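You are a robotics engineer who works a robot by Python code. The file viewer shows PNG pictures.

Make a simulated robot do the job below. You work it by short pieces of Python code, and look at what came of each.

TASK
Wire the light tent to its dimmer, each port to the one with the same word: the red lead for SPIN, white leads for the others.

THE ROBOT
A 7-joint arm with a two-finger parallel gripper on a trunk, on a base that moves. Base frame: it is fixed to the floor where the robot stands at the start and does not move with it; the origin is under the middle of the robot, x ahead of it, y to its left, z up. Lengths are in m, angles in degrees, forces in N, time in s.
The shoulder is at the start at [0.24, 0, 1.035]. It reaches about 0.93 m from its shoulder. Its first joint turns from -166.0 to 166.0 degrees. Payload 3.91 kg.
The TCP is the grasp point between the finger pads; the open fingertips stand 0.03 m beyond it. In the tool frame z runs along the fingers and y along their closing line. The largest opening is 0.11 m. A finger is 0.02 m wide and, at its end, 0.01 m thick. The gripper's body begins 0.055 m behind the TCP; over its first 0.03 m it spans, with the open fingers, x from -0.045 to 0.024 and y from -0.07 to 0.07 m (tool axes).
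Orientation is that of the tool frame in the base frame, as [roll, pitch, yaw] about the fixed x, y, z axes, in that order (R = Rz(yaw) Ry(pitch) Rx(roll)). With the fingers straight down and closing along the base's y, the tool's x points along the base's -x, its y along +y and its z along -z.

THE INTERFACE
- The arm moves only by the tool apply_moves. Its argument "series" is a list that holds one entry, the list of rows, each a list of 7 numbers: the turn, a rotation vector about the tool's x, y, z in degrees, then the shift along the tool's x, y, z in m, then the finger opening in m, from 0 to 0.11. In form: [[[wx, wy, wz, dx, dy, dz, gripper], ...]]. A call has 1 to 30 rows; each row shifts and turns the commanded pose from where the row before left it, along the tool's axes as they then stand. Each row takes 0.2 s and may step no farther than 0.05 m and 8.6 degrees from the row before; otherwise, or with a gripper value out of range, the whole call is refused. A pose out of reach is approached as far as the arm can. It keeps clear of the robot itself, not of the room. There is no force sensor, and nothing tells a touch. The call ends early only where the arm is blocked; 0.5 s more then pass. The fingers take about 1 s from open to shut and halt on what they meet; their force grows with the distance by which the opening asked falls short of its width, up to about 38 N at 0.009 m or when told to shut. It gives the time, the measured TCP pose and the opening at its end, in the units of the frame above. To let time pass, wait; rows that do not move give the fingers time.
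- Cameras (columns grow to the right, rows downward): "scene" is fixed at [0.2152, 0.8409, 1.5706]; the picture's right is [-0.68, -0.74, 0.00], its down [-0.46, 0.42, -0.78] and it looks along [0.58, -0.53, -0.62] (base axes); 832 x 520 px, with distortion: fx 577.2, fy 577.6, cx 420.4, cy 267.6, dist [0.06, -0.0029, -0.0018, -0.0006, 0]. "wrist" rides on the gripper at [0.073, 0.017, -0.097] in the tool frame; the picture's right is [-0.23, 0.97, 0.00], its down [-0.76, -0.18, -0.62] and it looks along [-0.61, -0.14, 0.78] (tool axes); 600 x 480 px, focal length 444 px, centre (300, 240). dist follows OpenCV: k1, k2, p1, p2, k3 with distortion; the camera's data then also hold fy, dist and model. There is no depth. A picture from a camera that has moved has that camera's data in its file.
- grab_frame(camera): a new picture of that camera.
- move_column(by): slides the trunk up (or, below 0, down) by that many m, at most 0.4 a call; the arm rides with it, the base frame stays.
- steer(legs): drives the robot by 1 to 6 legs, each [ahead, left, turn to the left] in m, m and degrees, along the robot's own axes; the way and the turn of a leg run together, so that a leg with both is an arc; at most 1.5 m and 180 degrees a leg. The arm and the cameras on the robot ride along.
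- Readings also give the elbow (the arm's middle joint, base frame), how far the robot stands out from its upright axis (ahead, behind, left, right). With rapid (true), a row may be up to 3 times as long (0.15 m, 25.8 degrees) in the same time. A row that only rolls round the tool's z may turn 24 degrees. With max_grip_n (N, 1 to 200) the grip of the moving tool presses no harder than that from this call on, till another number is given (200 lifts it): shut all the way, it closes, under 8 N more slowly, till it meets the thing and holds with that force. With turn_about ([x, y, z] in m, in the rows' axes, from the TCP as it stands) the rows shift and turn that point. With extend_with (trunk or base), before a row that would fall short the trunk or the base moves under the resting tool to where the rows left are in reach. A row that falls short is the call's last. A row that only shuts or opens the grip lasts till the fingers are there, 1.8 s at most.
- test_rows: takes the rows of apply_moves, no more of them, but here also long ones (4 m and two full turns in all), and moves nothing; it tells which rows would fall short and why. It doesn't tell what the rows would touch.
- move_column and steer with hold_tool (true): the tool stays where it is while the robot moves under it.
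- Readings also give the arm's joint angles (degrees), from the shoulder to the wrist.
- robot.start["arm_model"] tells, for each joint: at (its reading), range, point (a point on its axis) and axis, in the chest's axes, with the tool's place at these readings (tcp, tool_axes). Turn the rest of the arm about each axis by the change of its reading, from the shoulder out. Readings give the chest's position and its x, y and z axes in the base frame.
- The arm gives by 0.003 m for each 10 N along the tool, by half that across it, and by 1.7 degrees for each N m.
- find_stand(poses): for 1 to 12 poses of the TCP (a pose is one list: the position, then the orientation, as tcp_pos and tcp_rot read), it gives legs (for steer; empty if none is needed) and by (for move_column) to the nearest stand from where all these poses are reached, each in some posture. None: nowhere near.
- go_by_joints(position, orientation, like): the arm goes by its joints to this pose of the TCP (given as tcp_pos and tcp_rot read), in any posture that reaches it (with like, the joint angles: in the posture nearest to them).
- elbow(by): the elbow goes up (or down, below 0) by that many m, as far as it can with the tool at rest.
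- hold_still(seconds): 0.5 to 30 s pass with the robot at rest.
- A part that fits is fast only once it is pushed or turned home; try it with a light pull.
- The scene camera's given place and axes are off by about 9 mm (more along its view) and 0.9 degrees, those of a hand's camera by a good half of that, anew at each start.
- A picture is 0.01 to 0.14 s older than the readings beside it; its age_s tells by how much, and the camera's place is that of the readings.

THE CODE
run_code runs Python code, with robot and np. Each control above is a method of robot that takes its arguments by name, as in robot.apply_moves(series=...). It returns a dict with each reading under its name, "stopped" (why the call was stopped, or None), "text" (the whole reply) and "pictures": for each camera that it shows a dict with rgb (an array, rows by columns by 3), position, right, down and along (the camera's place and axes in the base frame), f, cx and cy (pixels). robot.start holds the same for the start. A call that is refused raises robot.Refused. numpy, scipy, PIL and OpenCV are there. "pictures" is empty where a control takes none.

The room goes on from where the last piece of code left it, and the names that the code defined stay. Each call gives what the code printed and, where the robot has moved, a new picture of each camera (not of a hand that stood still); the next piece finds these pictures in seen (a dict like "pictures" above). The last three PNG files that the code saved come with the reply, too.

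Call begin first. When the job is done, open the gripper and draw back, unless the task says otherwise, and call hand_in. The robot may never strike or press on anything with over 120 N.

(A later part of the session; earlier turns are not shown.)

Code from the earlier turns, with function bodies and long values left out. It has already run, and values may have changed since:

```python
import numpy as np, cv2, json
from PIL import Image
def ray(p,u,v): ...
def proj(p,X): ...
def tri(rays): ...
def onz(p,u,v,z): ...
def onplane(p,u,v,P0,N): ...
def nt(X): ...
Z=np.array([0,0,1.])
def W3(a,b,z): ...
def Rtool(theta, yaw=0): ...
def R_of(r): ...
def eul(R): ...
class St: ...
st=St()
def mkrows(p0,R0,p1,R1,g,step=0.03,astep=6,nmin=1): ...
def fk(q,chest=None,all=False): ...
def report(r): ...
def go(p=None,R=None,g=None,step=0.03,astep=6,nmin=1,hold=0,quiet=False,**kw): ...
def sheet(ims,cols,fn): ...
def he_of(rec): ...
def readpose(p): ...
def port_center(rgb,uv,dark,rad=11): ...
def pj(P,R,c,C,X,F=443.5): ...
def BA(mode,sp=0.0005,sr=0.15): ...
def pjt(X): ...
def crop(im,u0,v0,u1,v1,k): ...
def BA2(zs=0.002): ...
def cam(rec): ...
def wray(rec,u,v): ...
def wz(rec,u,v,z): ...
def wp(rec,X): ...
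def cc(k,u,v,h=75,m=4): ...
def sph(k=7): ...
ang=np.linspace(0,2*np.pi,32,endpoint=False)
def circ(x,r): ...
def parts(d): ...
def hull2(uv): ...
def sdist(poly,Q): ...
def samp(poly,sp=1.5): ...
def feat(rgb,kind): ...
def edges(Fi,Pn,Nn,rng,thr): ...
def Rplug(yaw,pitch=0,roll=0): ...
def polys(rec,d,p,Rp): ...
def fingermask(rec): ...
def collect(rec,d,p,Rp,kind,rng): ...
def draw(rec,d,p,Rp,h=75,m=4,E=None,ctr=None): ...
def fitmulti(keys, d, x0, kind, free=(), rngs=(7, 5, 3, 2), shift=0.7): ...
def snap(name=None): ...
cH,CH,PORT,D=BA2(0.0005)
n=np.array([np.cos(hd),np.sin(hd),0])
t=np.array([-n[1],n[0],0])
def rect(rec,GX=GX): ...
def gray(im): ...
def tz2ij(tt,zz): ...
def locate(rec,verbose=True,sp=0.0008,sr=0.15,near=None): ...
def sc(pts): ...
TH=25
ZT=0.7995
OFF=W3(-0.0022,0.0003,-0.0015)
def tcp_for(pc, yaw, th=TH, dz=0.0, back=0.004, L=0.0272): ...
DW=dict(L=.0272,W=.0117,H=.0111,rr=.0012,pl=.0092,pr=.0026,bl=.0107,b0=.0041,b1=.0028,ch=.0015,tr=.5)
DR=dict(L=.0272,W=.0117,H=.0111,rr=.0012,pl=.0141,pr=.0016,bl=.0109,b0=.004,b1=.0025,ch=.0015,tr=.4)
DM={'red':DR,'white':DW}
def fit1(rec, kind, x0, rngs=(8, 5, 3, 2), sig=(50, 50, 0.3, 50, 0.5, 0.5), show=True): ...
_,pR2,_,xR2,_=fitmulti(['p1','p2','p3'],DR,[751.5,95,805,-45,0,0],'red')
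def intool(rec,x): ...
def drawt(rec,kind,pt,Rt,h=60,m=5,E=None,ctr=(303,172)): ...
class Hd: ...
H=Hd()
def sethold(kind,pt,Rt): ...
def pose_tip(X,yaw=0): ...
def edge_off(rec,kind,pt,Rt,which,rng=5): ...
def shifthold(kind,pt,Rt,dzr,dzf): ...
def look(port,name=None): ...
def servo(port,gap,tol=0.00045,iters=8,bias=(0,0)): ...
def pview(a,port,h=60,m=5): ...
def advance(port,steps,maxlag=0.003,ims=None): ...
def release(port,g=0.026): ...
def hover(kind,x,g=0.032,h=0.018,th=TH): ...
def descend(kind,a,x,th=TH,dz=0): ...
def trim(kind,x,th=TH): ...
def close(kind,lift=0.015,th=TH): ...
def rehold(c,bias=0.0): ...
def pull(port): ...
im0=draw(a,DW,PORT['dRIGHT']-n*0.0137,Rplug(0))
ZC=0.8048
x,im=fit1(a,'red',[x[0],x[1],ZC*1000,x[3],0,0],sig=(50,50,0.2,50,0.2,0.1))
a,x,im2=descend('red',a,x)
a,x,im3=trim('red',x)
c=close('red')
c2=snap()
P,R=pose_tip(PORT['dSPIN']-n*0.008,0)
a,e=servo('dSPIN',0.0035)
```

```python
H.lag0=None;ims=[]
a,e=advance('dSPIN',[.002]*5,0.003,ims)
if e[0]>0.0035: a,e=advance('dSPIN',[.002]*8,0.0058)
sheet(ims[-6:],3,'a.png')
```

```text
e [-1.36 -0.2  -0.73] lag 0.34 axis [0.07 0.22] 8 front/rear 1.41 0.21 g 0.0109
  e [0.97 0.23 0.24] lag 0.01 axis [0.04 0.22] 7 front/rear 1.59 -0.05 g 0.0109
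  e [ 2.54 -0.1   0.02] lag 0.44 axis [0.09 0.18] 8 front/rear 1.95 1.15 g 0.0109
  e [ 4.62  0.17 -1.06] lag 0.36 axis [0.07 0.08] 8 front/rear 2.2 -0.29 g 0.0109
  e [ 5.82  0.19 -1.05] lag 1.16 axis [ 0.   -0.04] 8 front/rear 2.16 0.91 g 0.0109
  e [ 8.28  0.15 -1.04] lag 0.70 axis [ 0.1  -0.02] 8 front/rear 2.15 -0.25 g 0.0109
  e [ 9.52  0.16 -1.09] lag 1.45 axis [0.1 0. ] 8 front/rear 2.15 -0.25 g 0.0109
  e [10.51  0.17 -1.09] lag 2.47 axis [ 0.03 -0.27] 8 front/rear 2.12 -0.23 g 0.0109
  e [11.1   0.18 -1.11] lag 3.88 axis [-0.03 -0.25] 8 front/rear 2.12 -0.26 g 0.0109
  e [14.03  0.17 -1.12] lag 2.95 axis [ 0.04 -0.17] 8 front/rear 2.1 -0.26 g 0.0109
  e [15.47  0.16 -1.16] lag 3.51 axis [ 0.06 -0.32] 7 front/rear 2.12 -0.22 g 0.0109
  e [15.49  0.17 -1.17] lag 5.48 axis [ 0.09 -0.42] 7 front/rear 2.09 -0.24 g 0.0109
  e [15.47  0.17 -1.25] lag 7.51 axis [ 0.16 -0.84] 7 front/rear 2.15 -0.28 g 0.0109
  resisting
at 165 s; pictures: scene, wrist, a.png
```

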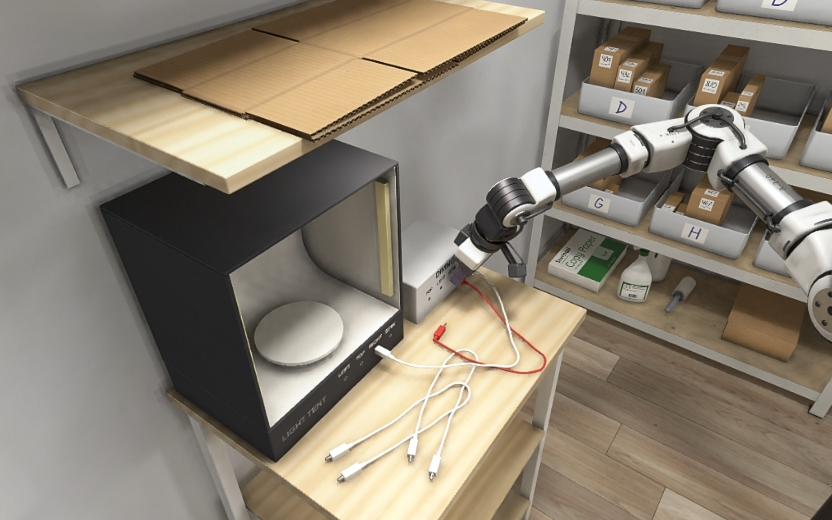

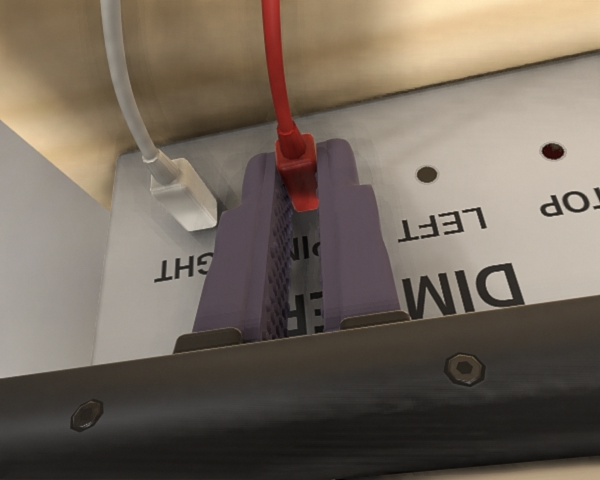

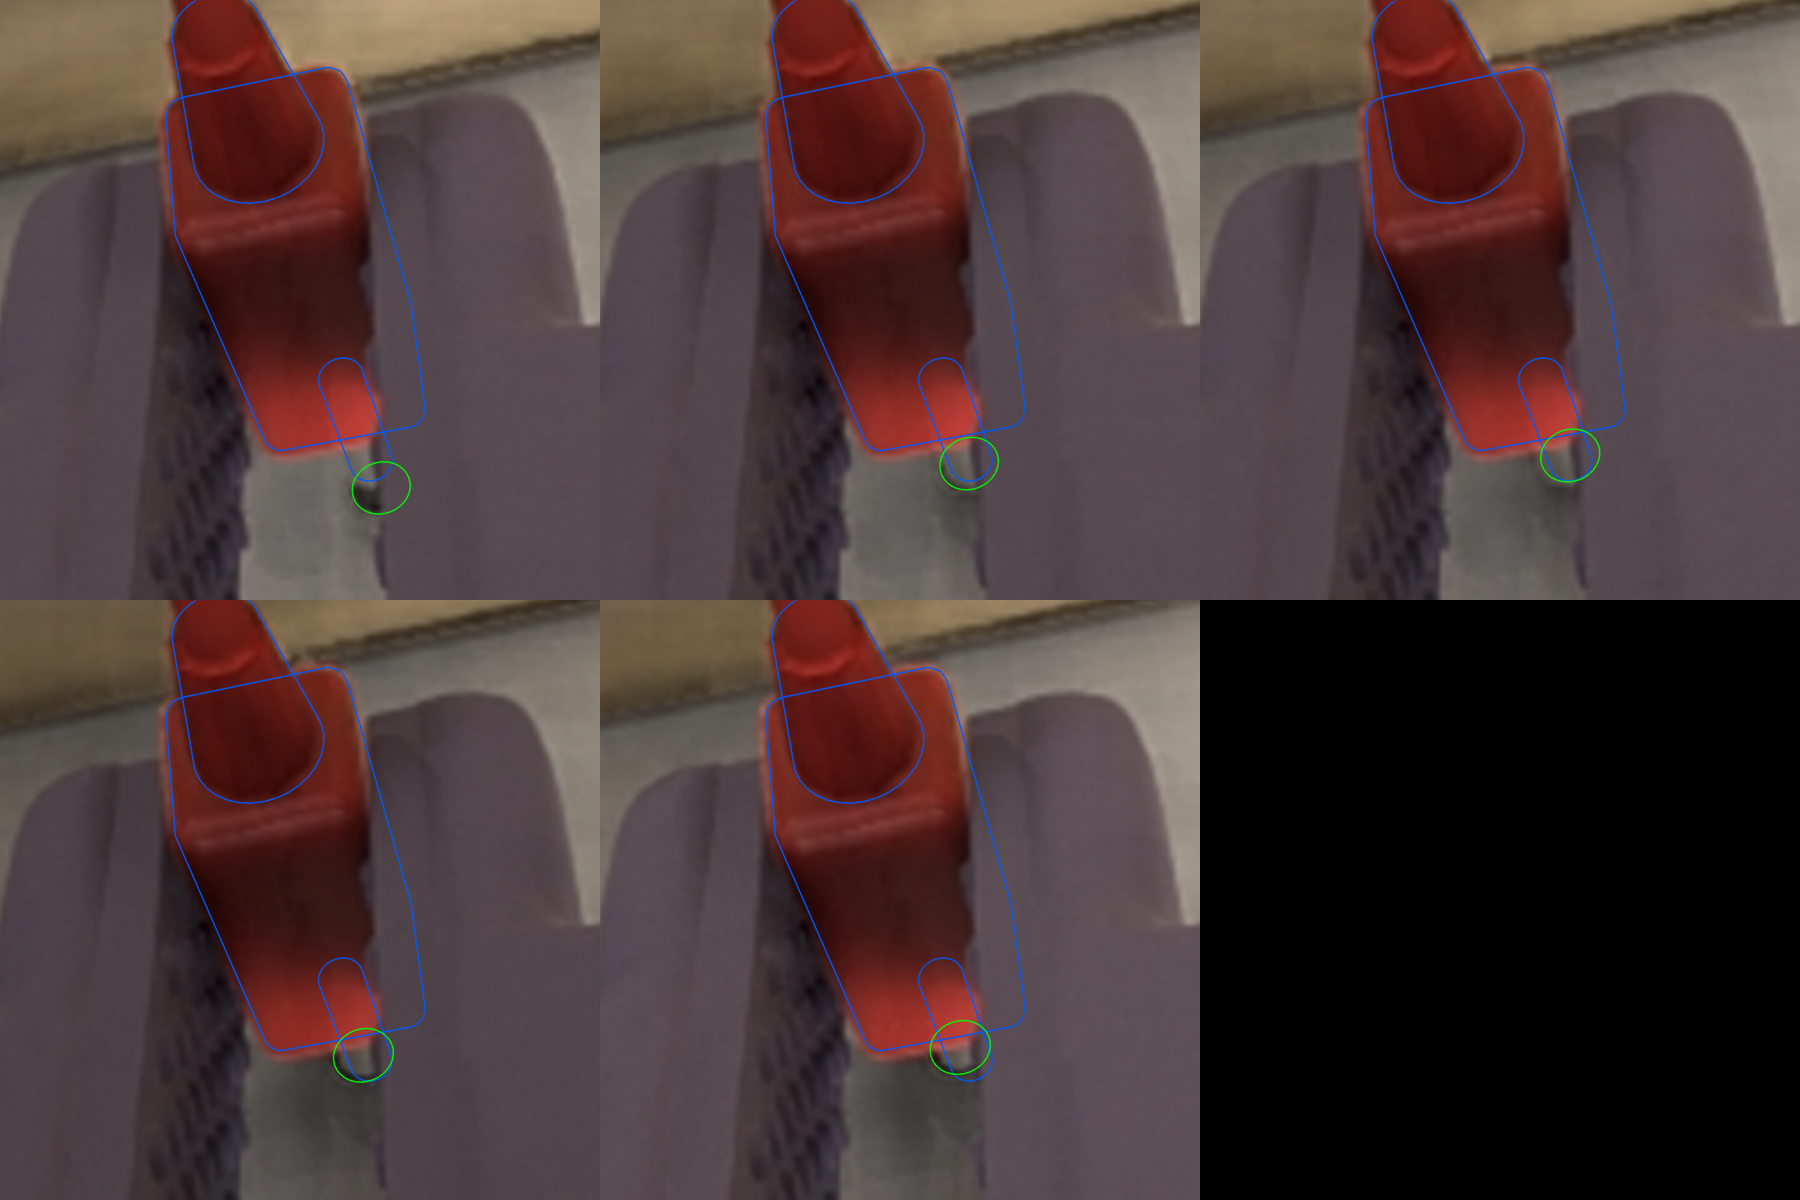

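```python
d=pull('dSPIN')
assert d<0.0006
release('dSPIN',g=0.024)
a=snap('r4');locate(a)
DR.update(L=.0274,W=.0118,H=.0114);ZC=0.805
im0=draw(a,DR,PORT['dSPIN']-n*0.0137,Rplug(0))
go(W3(0.77,0.04,0.93),Rtool(15,-10),g=0.08)
go(W3(0.76,0.13,0.91),Rtool(0,-50),hold=2)
a=snap('q1');locate(a)
sheet([im0],1,'a.png')
```

```text
ease and pull
  e [15.5   0.15 -1.1 ] lag 0.97 axis [0.04 0.1 ] 7 front/rear 2.12 -0.25 g 0.0109
  e [15.49  0.15 -1.06] lag -0.52 axis [0.07 0.38] 8 front/rear 2.1 -0.23 g 0.0109
  e [15.49  0.15 -1.03] lag -2.02 axis [0.1 0.6] 8 front/rear 2.13 -0.24 g 0.0109
moved out by -0.02 mm
locate n=11 rms=0.06px dP [0.72 0.13 0.41] dR [-0.02 -0.17 -0.03]
t=172.2 ntz [0.7663 0.04   0.9297] err(mm,ntz) [-3.7  0.  -0.3] rot [ 0.21 -0.4   0.03] g 0.0804 q [30.5, 110.1, -92.1, 104.4, -85.7, 78.5, -106.6] chest 1.0365 
t=174.2 ntz [0.7581 0.1285 0.908 ] err(mm,ntz) [-1.9 -1.5 -2. ] rot [-0.    0.3   0.13] g 0.0804 q [15.4, 107.0, -95.7, 90.3, -72.8, 84.5, -68.0] chest 1.0366 
locate n=5 rms=0.13px dP [-0.55 -1.06 -0.36] dR [-0.22 -0.06 -0.05]
at 174 s; pictures: scene, wrist, a.png
```

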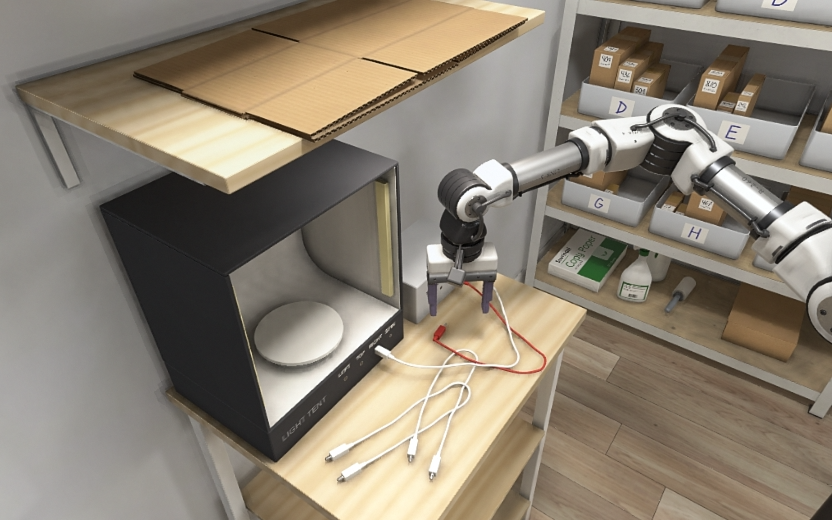

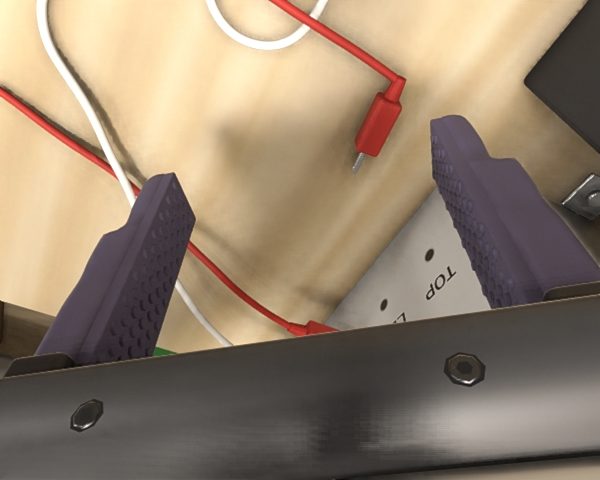

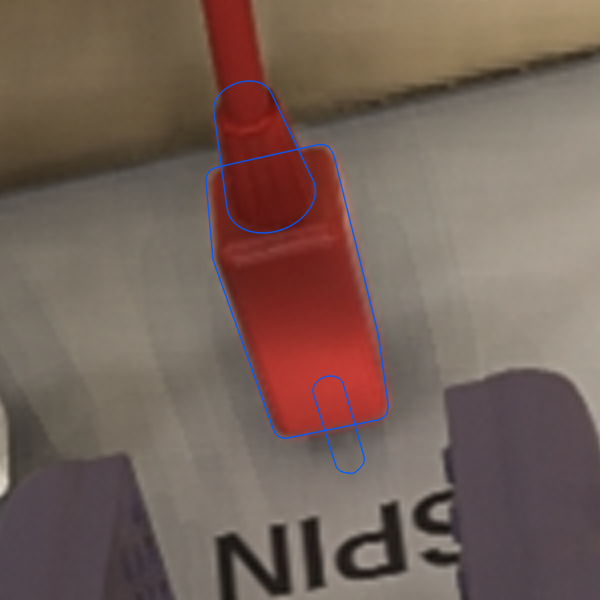

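```python
def guess(rec,uv_tip,uv_rear,kind):
    A=nt(wz(rec,*uv_tip,ZC));B=nt(wz(rec,*uv_rear,ZC));d=DM[kind]
    h=(A-B)/np.linalg.norm(A-B);c=A-h*(d['pl']+d['L']/2)
    return [c[0]*1000,c[1]*1000,ZC*1000,np.degrees(np.arctan2(h[1],h[0])),0,0]
x=guess(a,(354,172),(400,78),'red');print(x)
xR1,im=fit1(a,'red',x,sig=(50,50,0.3,50,2,3))
Image.fromarray(im).save('a.png')
def handpts(P,R,g=0.032):
    pts=[]
    for xx in np.linspace(-0.045,0.024,5):
        for yy in np.linspace(-0.07,0.07,9):
            for zz in (-0.055,-0.085): pts.append([xx,yy,zz])
    for xx in (-0.03,0,0.03):
        for yy in np.linspace(-0.065,0.065,9):
            for zz in (-0.1,-0.12): pts.append([xx,yy,zz])
    for zz in np.linspace(-0.12,-0.25,5):
        for q in ang[::2]: pts.append([0.055*np.cos(q),0.055*np.sin(q),zz])
    for xx in (-.01,.01):
        for zz,w in ((0.03,0.01),(0,0.015),(-0.04,0.02)):
            for sy in(1,-1): pts.append([xx,sy*(g/2+w),zz])
    for d in np.array(np.meshgrid([-1,1],[-1,1],[-1,1])).T.reshape(-1,3): pts.append(cH+np.array([0.008,0,-0.01])+d*0.02)
    X=np.array(pts)@R.T+P
    return np.c_[X@n,X@t,X[:,2]]
BOX={'dimmer':((0.845,0.97),(-0.061,0.135),(0.8,0.895)),'tentbase':((0.845,1.11),(0.177,0.50),(0.8,0.877)),'tentR':((0.845,1.11),(0.177,0.187),(0.8,1.175)),'tentL':((0.845,1.11),(0.488,0.50),(0.8,1.175)),'tentTop':((0.845,1.11),(0.177,0.5),(1.16,1.175)),'shelf':((0.76,1.11),(-0.1,0.53),(1.29,1.34))}
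def bdist(X,b):
    lo=np.array([q[0] for q in b]);hi=np.array([q[1] for q in b]);d=np.maximum(lo-X,X-hi)
    return (np.linalg.norm(np.clip(d,0,None),axis=1)+np.minimum(d.max(1),0)).min()
def clear(P,R,g=0.032):
    X=handpts(P,R,g);return {k:round(float(bdist(X,b))*1000) for k,b in BOX.items()}
for th in (25,15):
    P,R=tcp_for(W3(xR1[0]/1000,xR1[1]/1000,ZC),xR1[3],th);print(th,clear(P,R),handpts(P,R)[:,0].max())
P,R=tcp_for(PORT['tSPIN']-n*0.0137,0);print(clear(P,R))
```

```text
[np.float64(797.2751516239235), np.float64(130.9331705843846), 805.0, np.float64(-82.20215404768447), 0, 0]
fit [797.12 130.45 804.98 -82.67   0.32   3.5 ] n [96, 30, 21] rms 0.3
25 {'dimmer': 6, 'tentbase': -5, 'tentR': -3, 'tentL': 198, 'tentTop': 87, 'shelf': 208} 0.8672678565725507
15 {'dimmer': -3, 'tentbase': 2, 'tentR': -3, 'tentL': 219, 'tentTop': 78, 'shelf': 202} 0.8693132681754144
{'dimmer': 42, 'tentbase': 4, 'tentR': 5, 'tentL': 202, 'tentTop': 92, 'shelf': 174}
at 174 s; pictures: a.png
```

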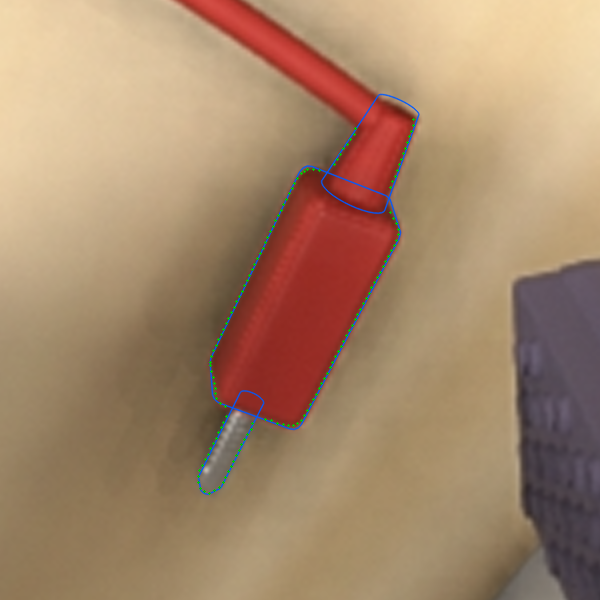

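```python
for nm,uv,z in [('boot',(400,80),.805),('c1',(370,62),.805),('c2',(340,42),.805),('c3',(310,22),.805),('c4',(277,0),.805),('Bapex',(262,45),.802),('B1',(300,32),.802),('B2',(322,2),.802),('B3',(212,5),.802),('Cw',(45,10),.802),('Cw2',(100,130),.803)]:
    print(nm,nt(wz(a,*uv,z)))
for yw in (-20,-35,-45,-55):
    P,R=tcp_for(W3(xR1[0]/1000,xR1[1]/1000,ZC),yw,25);print(yw,clear(P,R))
```

```text
boot [0.7947 0.1531 0.805 ]
c1 [0.7785 0.1535 0.805 ]
c2 [0.7626 0.1547 0.805 ]
c3 [0.7476 0.1558 0.805 ]
c4 [0.7319 0.1569 0.805 ]
Bapex [0.7337 0.1376 0.802 ]
B1 [0.746  0.1498 0.802 ]
B2 [0.7488 0.1641 0.802 ]
B3 [0.709  0.1425 0.802 ]
Cw [0.648 0.109 0.802]
Cw2 [0.6794 0.0658 0.803 ]
-20 {'dimmer': 34, 'tentbase': 30, 'tentR': 20, 'tentL': 282, 'tentTop': 134, 'shelf': 210}
-35 {'dimmer': 27, 'tentbase': 23, 'tentR': 3, 'tentL': 266, 'tentTop': 124, 'shelf': 209}
-45 {'dimmer': 24, 'tentbase': 17, 'tentR': 1, 'tentL': 250, 'tentTop': 116, 'shelf': 209}
-55 {'dimmer': 20, 'tentbase': 10, 'tentR': -2, 'tentL': 232, 'tentTop': 106, 'shelf': 208}
at 174 s; pictures: none, as the robot has not moved
```

```python
R=Rtool(TH,-3);Q=W3(0.7655,0.1544,ZT+0.0012);P=Q-R@np.array([0.00975,0,0.030])
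print(clear(P,R))
go(P-OFF+Z*0.06,R,g=0.018)
go(P-OFF+Z*0.015,R,step=0.012,hold=2)
a=snap();locate(a);im0=a['pic']['rgb']
print(nt(a['pose'][0]-P-Z*0.015)*1000)
```

```text
{'dimmer': 63, 'tentbase': 60, 'tentR': 60, 'tentL': 272, 'tentTop': 161, 'shelf': 215}
t=176.5 ntz [0.7616 0.1523 0.893 ] err(mm,ntz) [-2.3 -2.  -0.5] rot [-0.21  0.2  -0.24] g 0.0179 q [16.4, 108.7, -97.8, 106.4, -99.3, 73.8, -95.4] chest 1.0361 
t=177.7 ntz [0.762  0.1544 0.8472] err(mm,ntz) [-1.9  0.1 -1.3] rot [-0.17  0.3  -0.15] g 0.0179 q [15.1, 105.5, -102.3, 106.7, -104.1, 71.3, -92.6] chest 1.0361 
locate: too few 2
[0.2491 0.061  0.4027]
at 178 s; pictures: scene, wrist
```

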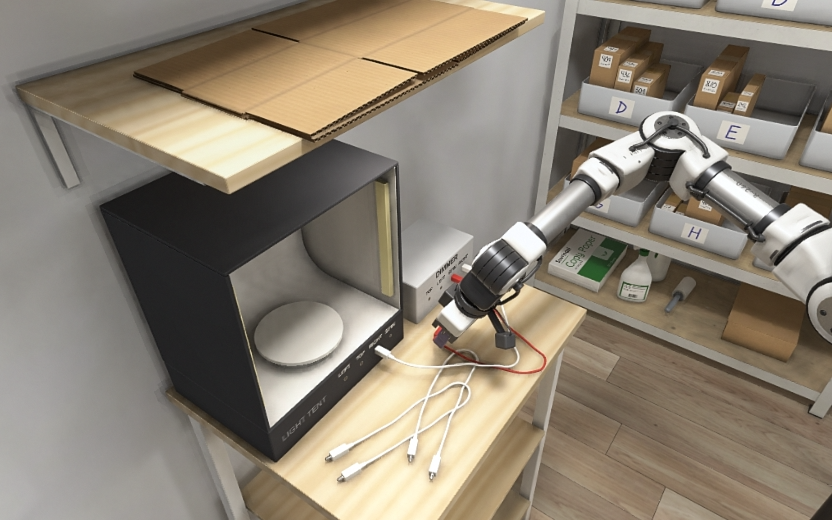

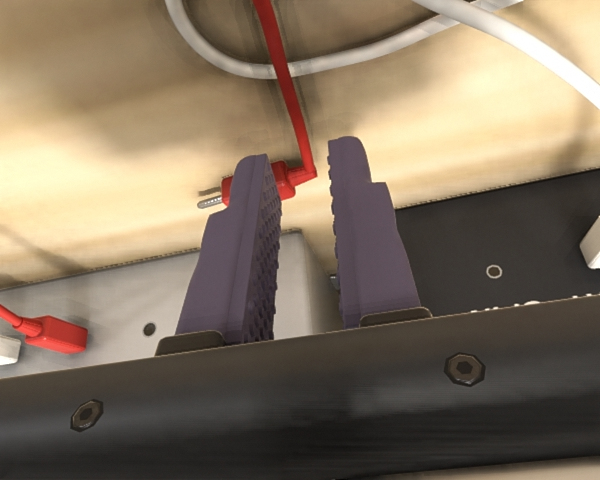

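```python
go(P-OFF,R,step=0.006,hold=2)
i0=snap()['pic']['rgb']
go(g=0.0,hold=4,max_grip_n=15)
i1=snap()['pic']['rgb']
go(st.p+Z*0.02-n*0.008,step=0.006,hold=2)
sheet([i0,i1],2,'a.png')
```

```text
t=178.8 ntz [0.7623 0.1542 0.8318] err(mm,ntz) [-1.6 -0.1 -1.7] rot [-0.17  0.3  -0.15] g 0.0179 q [14.7, 104.3, -103.7, 106.5, -105.7, 70.5, -91.8] chest 1.0361 
t=180.8 ntz [0.7624 0.1542 0.8319] err(mm,ntz) [-1.5 -0.1 -1.6] rot [-0.17  0.3  -0.15] g 0.0031 q [14.7, 104.4, -103.7, 106.5, -105.7, 70.5, -91.8] chest 1.0361 
t=182.1 ntz [0.7541 0.1538 0.8529] err(mm,ntz) [-1.7 -0.5 -0.6] rot [-0.17  0.3  -0.15] g 0.0031 q [15.6, 106.3, -101.6, 108.3, -103.6, 71.8, -91.6] chest 1.0361
at 182 s; pictures: scene, wrist, a.png
```

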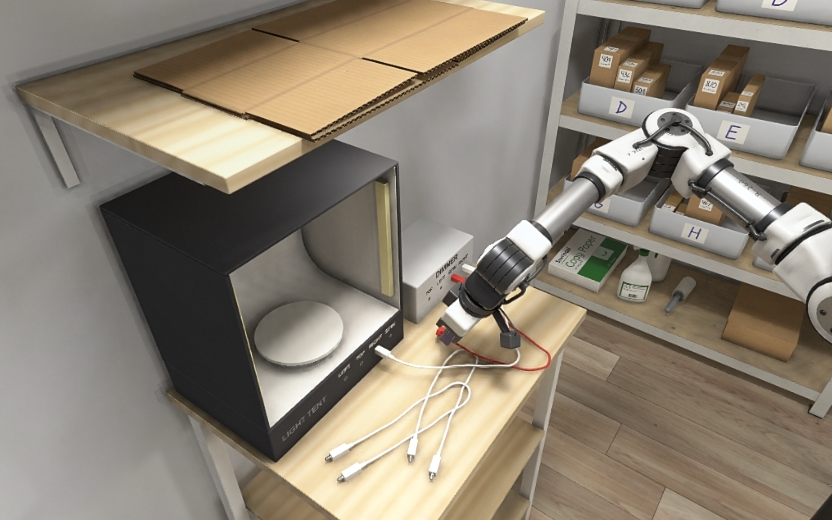

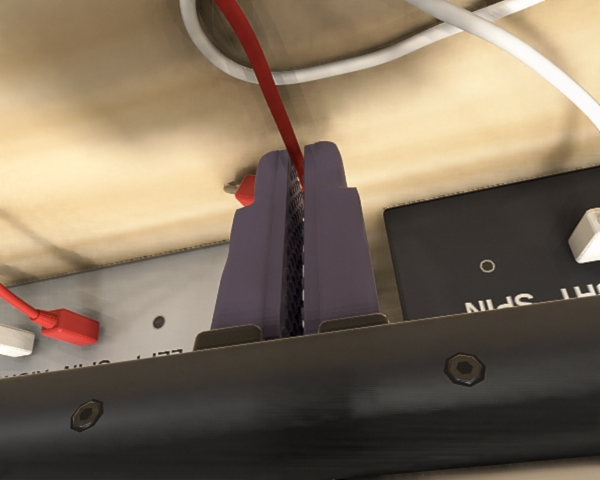

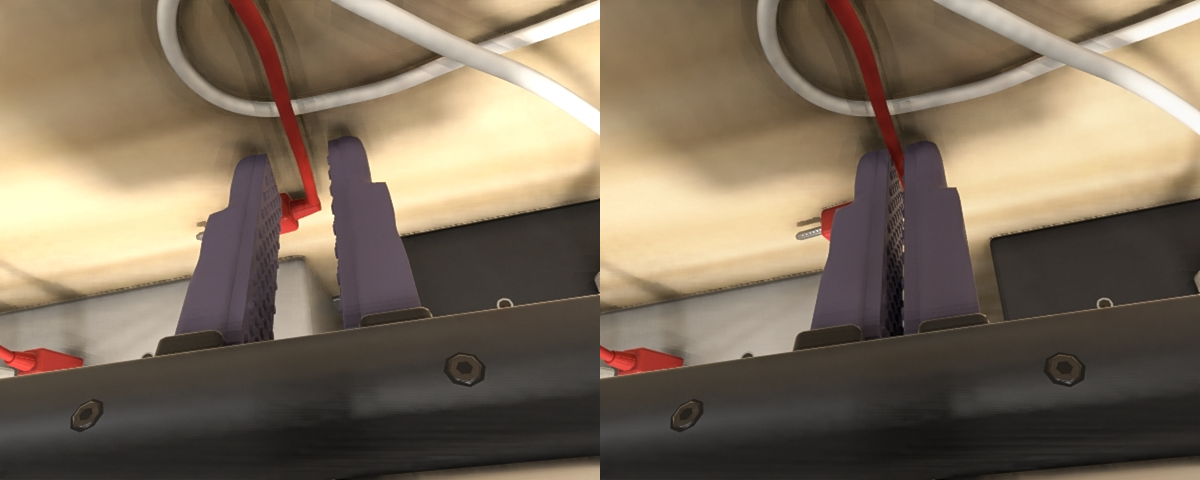

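```python
def goQ(a_,b_,dz,yaw,**kw):
    R=Rtool(TH,yaw);P=W3(a_,b_,ZT+dz)-R@np.array([0.00975,0,0.030]);return go(P-OFF,R,**kw)
goQ(0.762,0.15,0.055,0,step=0.008)
goQ(0.772,0.118,0.055,5,step=0.008,hold=4)
sc_=robot.grab_frame(camera='scene')['pictures']['scene']
Image.fromarray(sc_['rgb'][250:420,380:600]).resize((1320,1020),Image.LANCZOS).save('a.png')
```

```text
t=183.6 ntz [0.7579 0.1502 0.886 ] err(mm,ntz) [-2.5  0.5 -1.3] rot [0.15 0.2  0.12] g 0.0031 q [17.6, 108.6, -98.3, 108.1, -99.9, 72.2, -97.1] chest 1.0361 
t=185.4 ntz [0.7681 0.1162 0.8854] err(mm,ntz) [-2.3 -1.2 -1.9] rot [0.01 0.1  0.03] g 0.0031 q [23.3, 108.1, -97.6, 109.2, -99.5, 68.7, -106.1] chest 1.0361
at 185 s; pictures: scene, wrist, a.png
```

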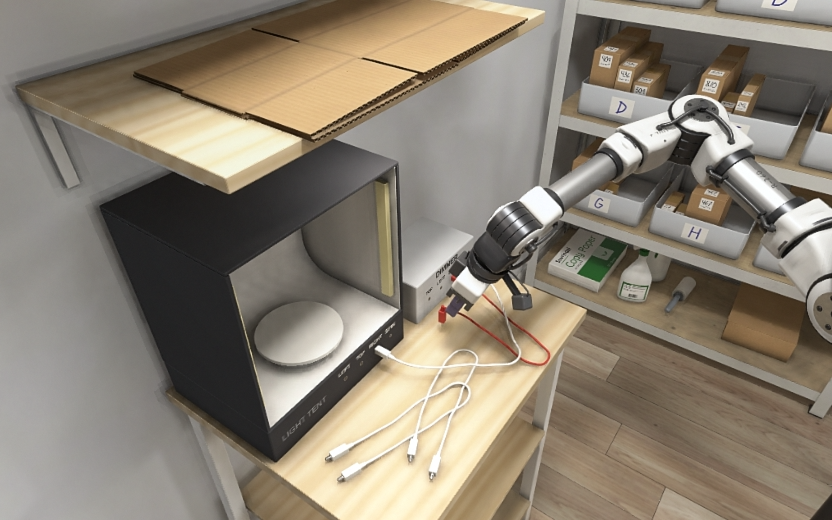

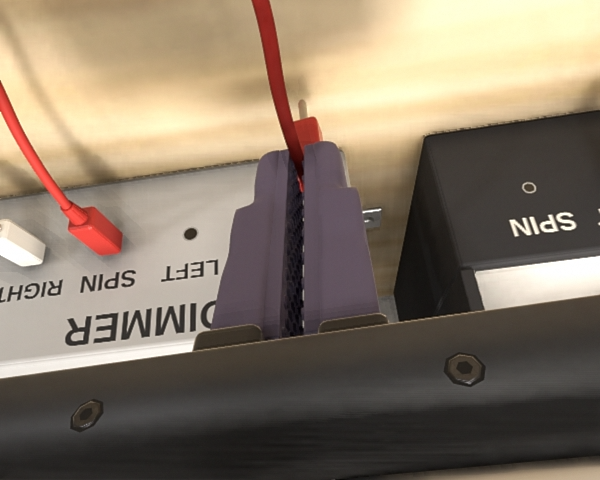

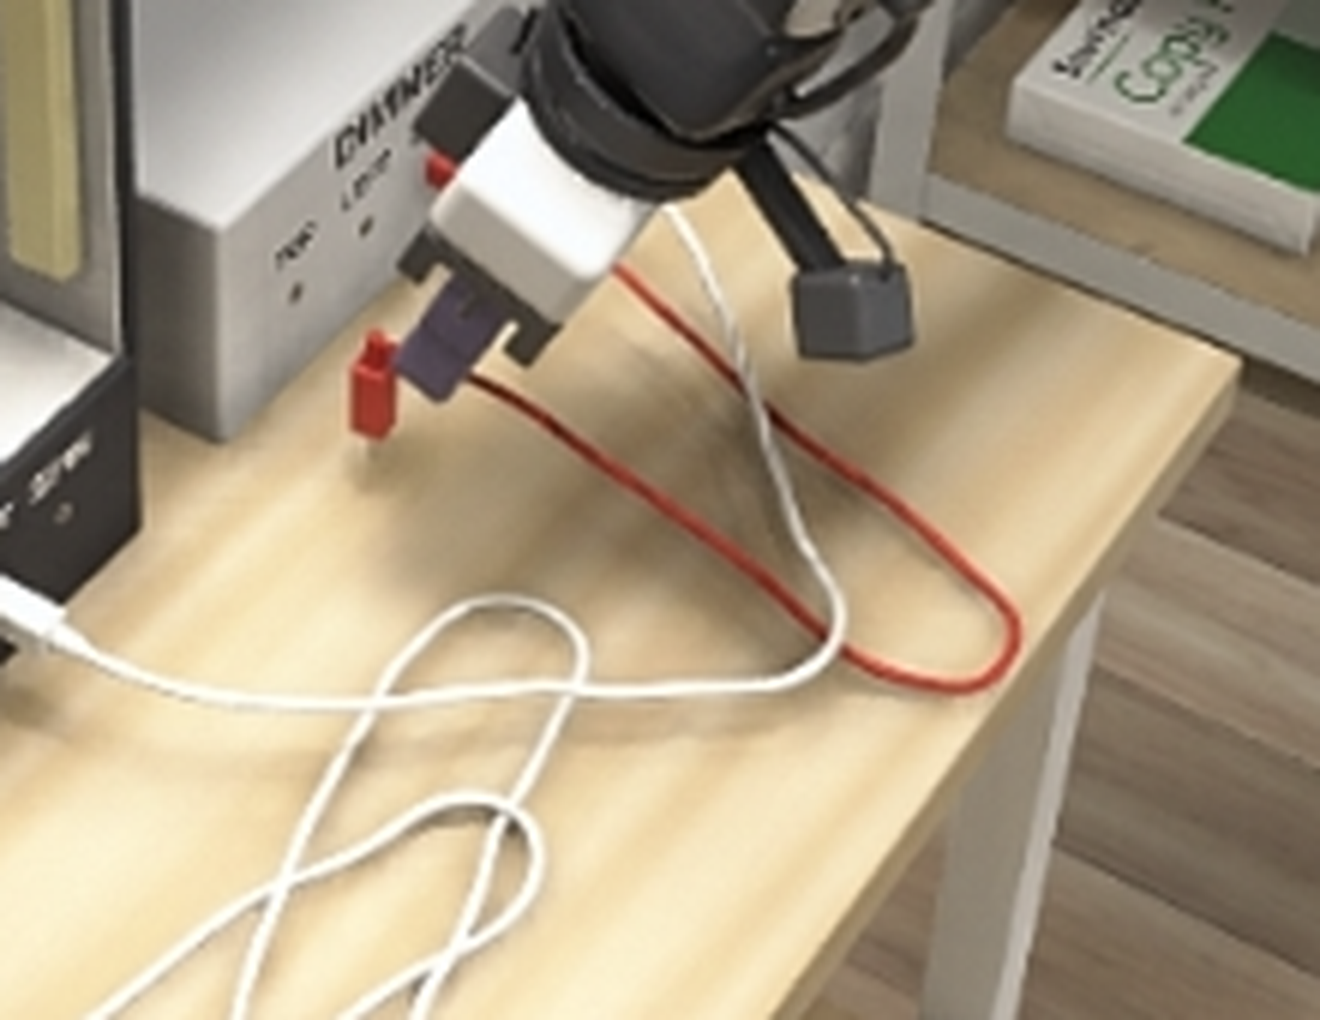

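```python
for a_,dz in [(0.776,0.046),(0.760,0.041),(0.747,0.030),(0.738,0.015),(0.733,0.0025)]:
    goQ(a_,0.112,dz,3,step=0.005,quiet=True)
go(g=0.018,hold=4,max_grip_n=200)
go(st.p+Z*0.05,step=0.01,g=0.018)
go(W3(0.77,0.11,0.90),Rtool(8,0),g=0.07,hold=2)
a=snap('q2');locate(a)
```

```text
t=192.4 ntz [0.7291 0.1099 0.8344] err(mm,ntz) [-2.2 -1.6 -0.4] rot [0.05 0.3  0.12] g 0.0179 q [24.3, 105.8, -102.5, 117.0, -107.1, 67.5, -95.6] chest 1.0361 
t=194.0 ntz [0.7288 0.1118 0.8828] err(mm,ntz) [-2.6  0.3 -2. ] rot [0.11 0.3  0.03] g 0.0179 q [25.9, 108.9, -96.5, 116.8, -100.9, 70.5, -98.9] chest 1.0357 
t=195.2 ntz [0.7661 0.1095 0.8998] err(mm,ntz) [-3.9 -0.5 -0.2] rot [-0.02  0.1  -0.17] g 0.07 q [19.8, 106.3, -94.9, 96.6, -81.4, 80.1, -115.4] chest 1.0357 
locate n=10 rms=0.07px dP [ 0.17 -0.11 -0.57] dR [-0.06 -0.19  0.09]
at 195 s; pictures: scene, wrist
```

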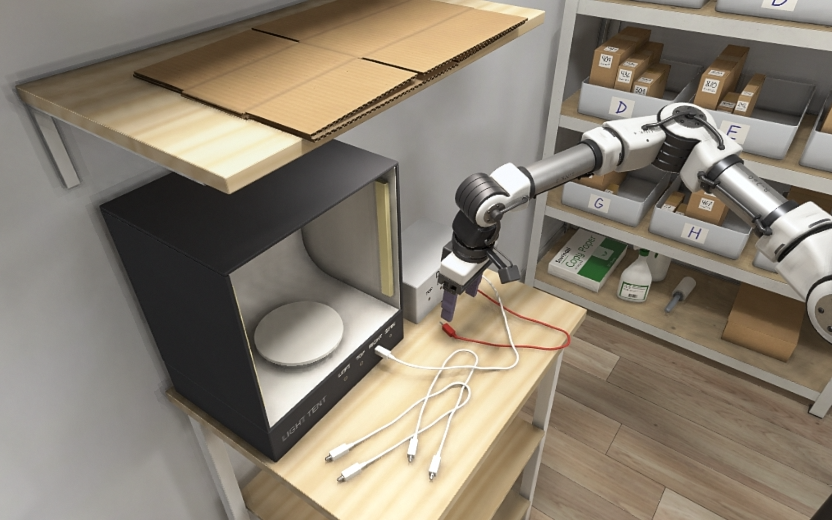

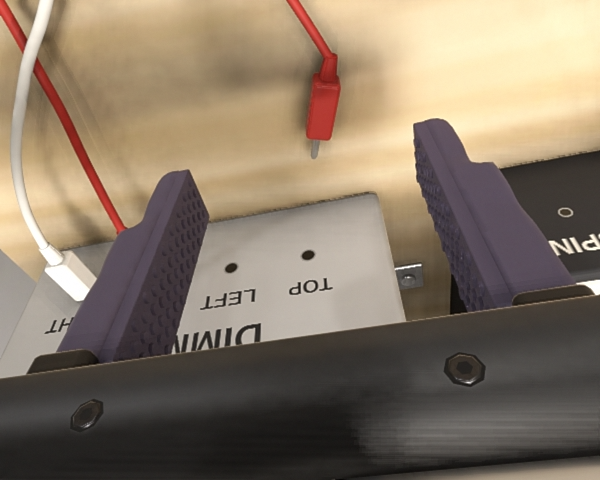

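```python
x=guess(a,(314,158),(331,55),'red');print(np.round(x,1))
xR1,im=fit1(a,'red',x,sig=(50,50,0.3,50,2,3))
P,R=tcp_for(W3(xR1[0]/1000,xR1[1]/1000,ZC),xR1[3]);cl=clear(P,R);print(cl)
assert min(cl.values())>8
go(P-OFF+Z*0.06,R,g=0.03)
a,x,im1=hover('red',xR1,g=0.03)
a,x,im2=descend('red',a,x)
a,x,im3=trim('red',x)
sheet([im,im1,im2,im3],2,'a.png')
```

```text
[787.1 116.5 805.  -19.    0.    0. ]
fit [786.97 116.39 804.98 -18.56   1.63   4.84] n [101, 21, 23] rms 0.49
{'dimmer': 41, 'tentbase': 39, 'tentR': 30, 'tentL': 301, 'tentTop': 145, 'shelf': 212}
t=196.8 ntz [0.7749 0.1187 0.8942] err(mm,ntz) [-3.  -1.2  0.9] rot [ 0.09 -0.1  -0.03] g 0.0302 q [17.0, 108.5, -98.4, 103.9, -99.2, 79.5, -84.0] chest 1.0361 
t=197.9 ntz [0.7746 0.1195 0.852 ] err(mm,ntz) [-3.2 -0.4  0.7] rot [ 0.09 -0.   -0.03] g 0.0302 q [15.9, 105.5, -102.3, 104.2, -103.2, 77.1, -81.6] chest 1.0361 
locate: too few 1
fit [787.37 115.32 804.95 -20.09   0.08  -2.45] n [118, 12, 18] rms 0.61
t=199.1 ntz [0.7758 0.1194 0.8324] err(mm,ntz) [-2.9  0.   0. ] rot [ 0.09  0.1  -0.23] g 0.0302 q [15.2, 104.1, -104.1, 103.7, -104.8, 76.6, -79.5] chest 1.0361 
locate: too few 0
fit [786.71 116.17 804.98 -19.47   0.07  -0.01] n [107, 12, 15] rms 0.61
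tcp err [-0.4063 -0.2687  0.9191] in tool [ 1.5135  1.0026 29.9182] rot [0.154  0.1108 0.4309]
trim [-0.2593  1.1624 -0.945 ]
fit [786.88 116.18 804.86 -19.57   0.19  -0.01] n [101, 12, 13] rms 0.61
in tool [ 0.3911  0.5775 29.0588]
at 200 s; pictures: scene, wrist, a.png
```

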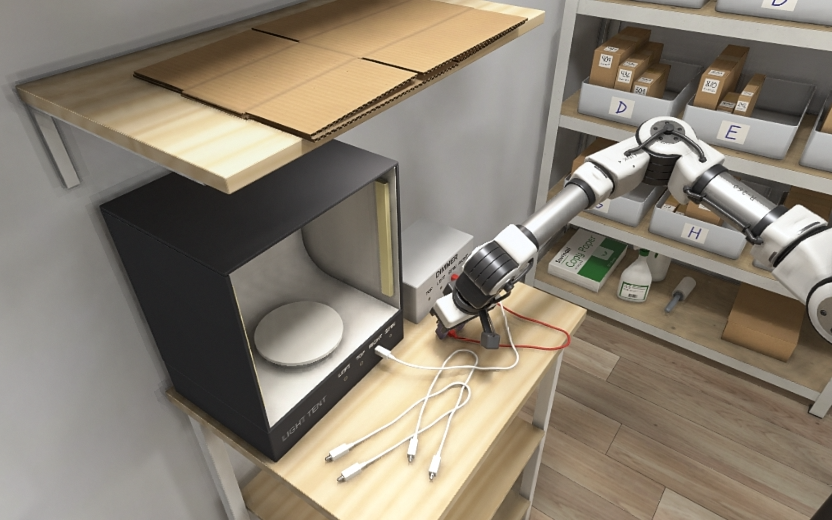

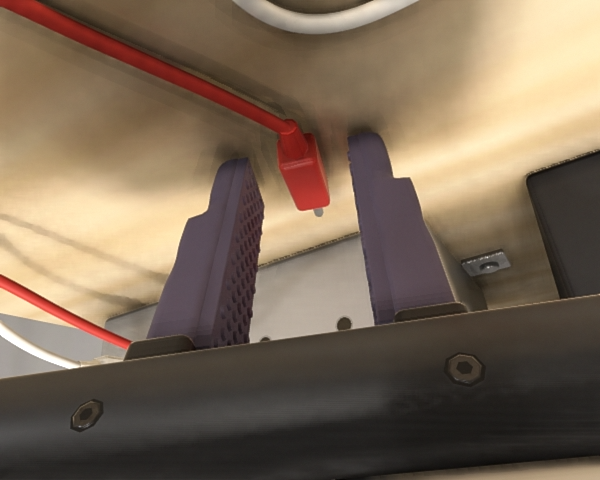

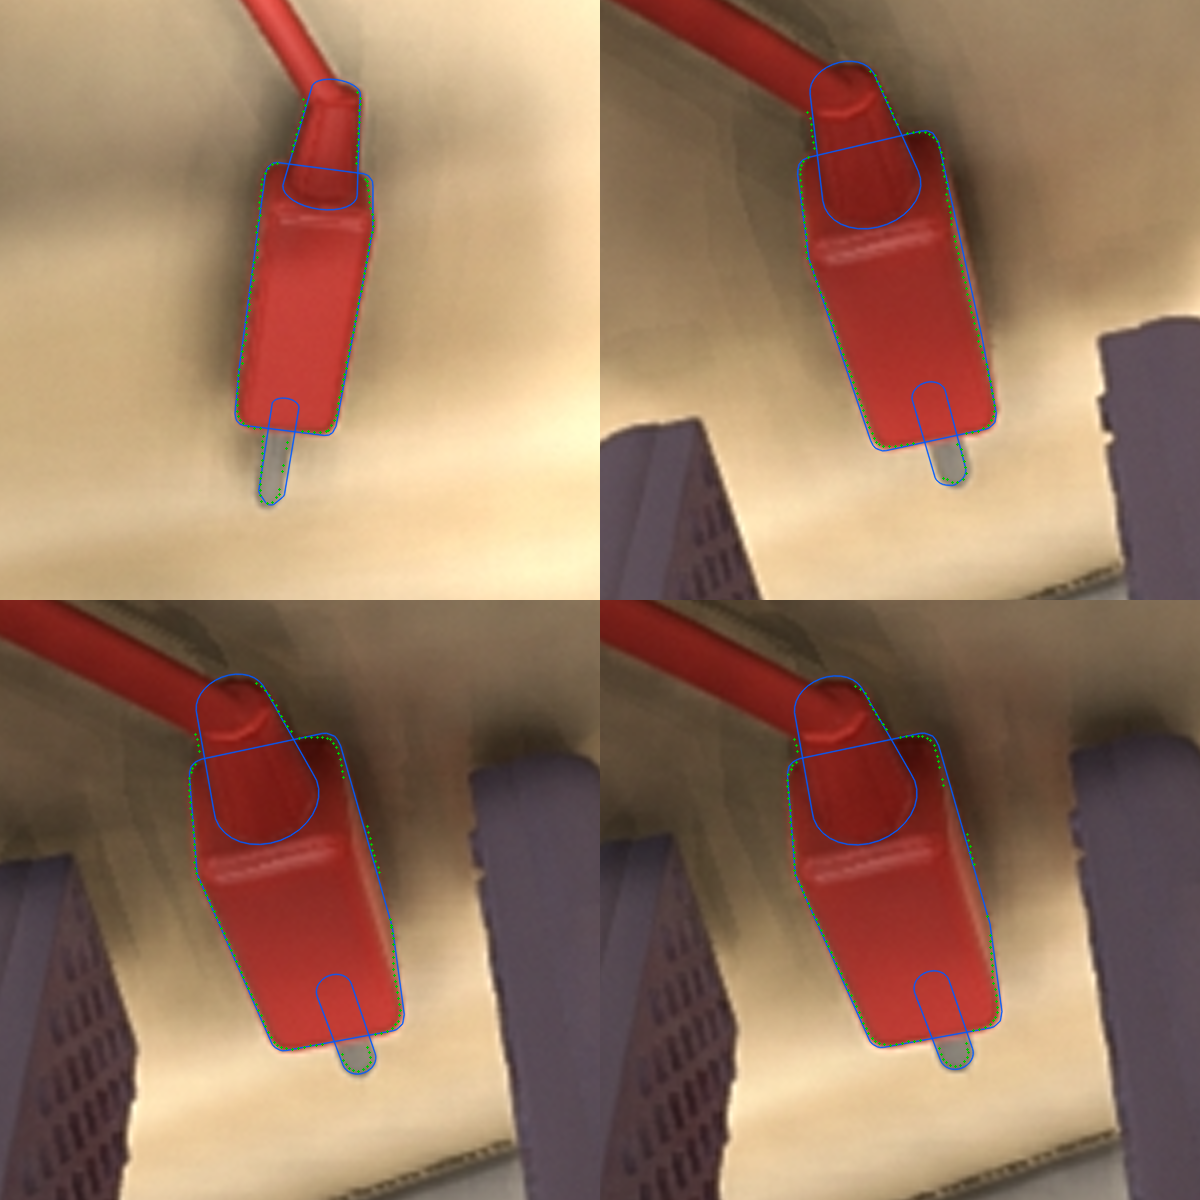

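```python
c=close('red')
go(st.p+Z*0.03-n*0.005,step=0.012)
P,R=pose_tip(PORT['tSPIN']-n*0.032+Z*0.008-t*0.003,0);go(P-OFF,R,step=0.012)
P,R=pose_tip(PORT['tSPIN']-n*0.012,0);go(P-OFF,R,step=0.005,hold=3)
c2=snap();rehold(c2)
P,R=pose_tip(PORT['tSPIN']-n*0.008,0);go(P-OFF,R,step=0.005,hold=3)
a,e=servo('tSPIN',0.0035,tol=0.00056,bias=(0,-0.0002))
sheet([drawt(c,'red',H.pt,H.Rt,ctr=(303,180)),pview(a,'tSPIN')],2,'a.png')
```

```text
t=203.7 ntz [0.777  0.12   0.8468] err(mm,ntz) [-1.4 -0.5  0.3] rot [-0.01  0.1  -0.23] g 0.0106 q [15.3, 105.2, -102.9, 103.6, -103.4, 77.4, -80.1] chest 1.0361 
baseline (0.51, 0.56) (-0.35, 0.13)
edges (0.72, 0.4) (-0.18, 0.14) -> dz front 0.09 rear -0.07
t=204.9 ntz [0.7701 0.1209 0.8765] err(mm,ntz) [-3.3  0.4 -0. ] rot [-0.01  0.1  -0.23] g 0.0106 q [16.2, 107.7, -100.1, 104.5, -100.5, 79.1, -81.0] chest 1.0361 
t=207.0 ntz [0.7739 0.2139 0.8746] err(mm,ntz) [-1.7  0.6 -0.8] rot [ 0.03  0.2  -0.15] g 0.0106 q [7.2, 105.0, -99.2, 98.7, -101.4, 74.7, -96.8] chest 1.0346 
t=208.6 ntz [0.7941 0.2155 0.8674] err(mm,ntz) [-1.5 -0.8  0. ] rot [-0.07  0.2  -0.15] g 0.0106 q [5.6, 103.7, -100.3, 94.3, -101.8, 73.6, -99.5] chest 1.0346 
edges (1.47, 0.25) (-0.5, 0.26) -> dz front 0.39 rear 0.06
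t=209.5 ntz [0.799  0.2152 0.8676] err(mm,ntz) [-0.8 -1.1  0.3] rot [-0.07 -0.17 -0.15] g 0.0106 q [5.5, 103.6, -100.3, 93.5, -101.7, 73.4, -100.1] chest 1.0346 
  e [-7.26 -0.78  1.  ] axis [-0.05  0.53] 10
  e [-3.69 -0.61 -0.07] axis [-0.03  0.54] 10
  e [-3.42  0.74 -0.07] axis [-0.06  0.52] 10
  e [-3.75 -0.71  0.84] axis [-0.04  0.53] 10
  e [-3.93  0.3  -0.56] axis [-0.04  0.55] 10
at 213 s; pictures: scene, wrist, a.png
```

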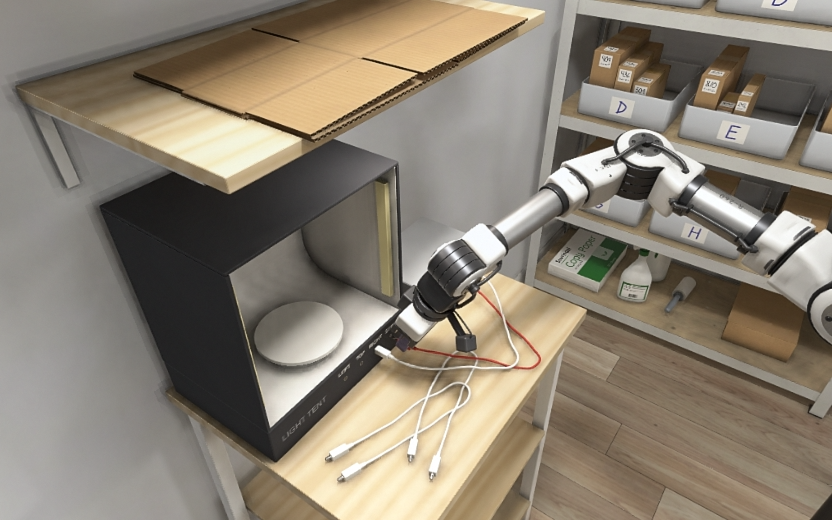

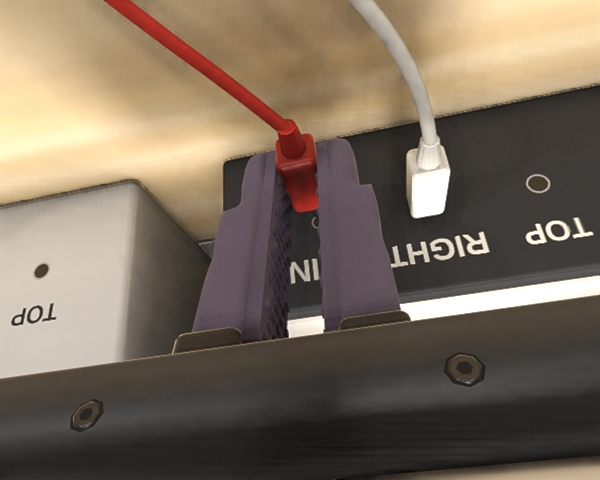

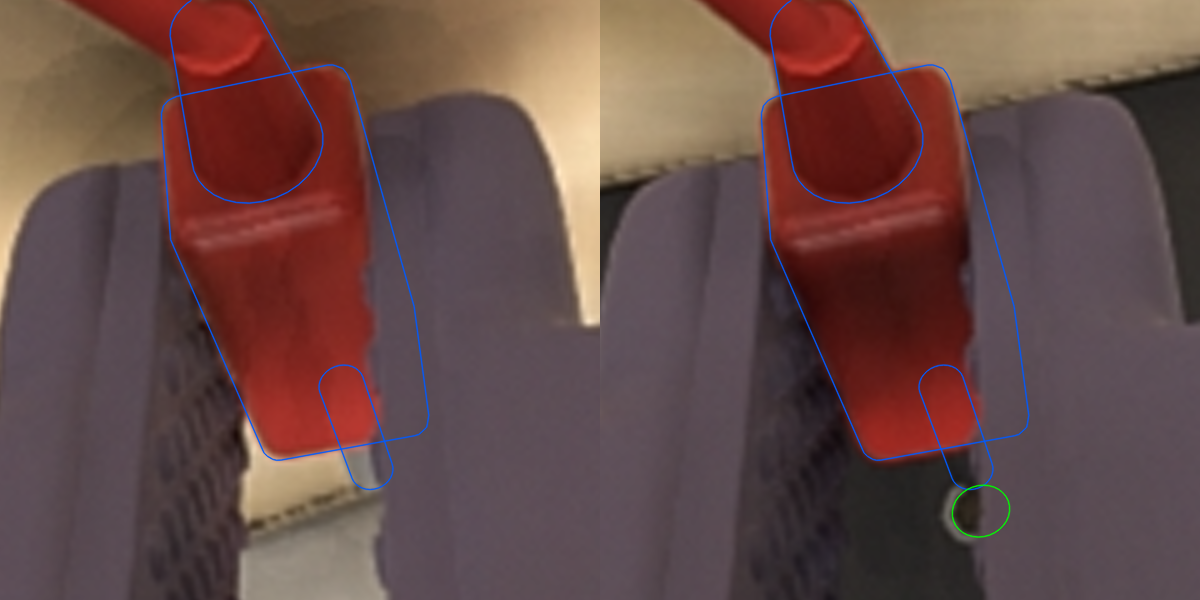

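```python
H.lag0=None;ims=[]
a,e=advance('tSPIN',[.002]*5,0.003,ims)
if e[0]>0.0035: a,e=advance('tSPIN',[.002]*5+[.0015]*4,0.0055)
sheet(ims[-6:],3,'a.png')
```

```text
e [-1.62  0.74 -0.54] lag -0.31 axis [-0.04  0.54] 9 front/rear 0.6 -0.22 g 0.0106
  e [ 0.36  0.31 -0.5 ] lag -0.30 axis [-0.02  0.57] 9 front/rear 0.6 -0.33 g 0.0106
  e [ 2.27  0.23 -0.04] lag -0.20 axis [-0.12  0.62] 9 front/rear 0.57 -0.68 g 0.0106
  e [3.43 0.26 0.02] lag 0.64 axis [-0.26  0.48] 9 front/rear 0.61 0.51 g 0.0106
  e [4.73 0.22 0.04] lag 1.34 axis [-0.31  0.39] 9 front/rear 0.59 0.76 g 0.0106
  e [6.5  0.2  0.05] lag 1.56 axis [-0.31  0.35] 9 front/rear 0.61 0.65 g 0.0106
  e [7.99 0.19 0.03] lag 2.08 axis [-0.26  0.26] 8 front/rear 0.65 0.64 g 0.0106
  e [9.01 0.2  0.03] lag 3.06 axis [-0.21  0.09] 8 front/rear 0.59 0.64 g 0.0106
  e [10.    0.21  0.02] lag 4.06 axis [-0.3  -0.11] 8 front/rear 0.58 0.67 g 0.0106
  e [13.02  0.17 -0.01] lag 3.05 axis [-0.38 -0.23] 7 front/rear 0.58 0.62 g 0.0106
  e [14.16  0.17 -0.06] lag 3.41 axis [-0.41 -0.3 ] 6 front/rear 0.58 0.63 g 0.0106
  e [14.6   0.29 -0.16] lag 4.47 axis [-0.13 -0.34] 5 front/rear 0.57 0.62 g 0.0106
  e [14.6   0.31 -0.23] lag 5.96 axis [-0.11 -0.59] 5 front/rear 0.56 0.63 g 0.0106
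  resisting
at 222 s; pictures: scene, wrist, a.png
```

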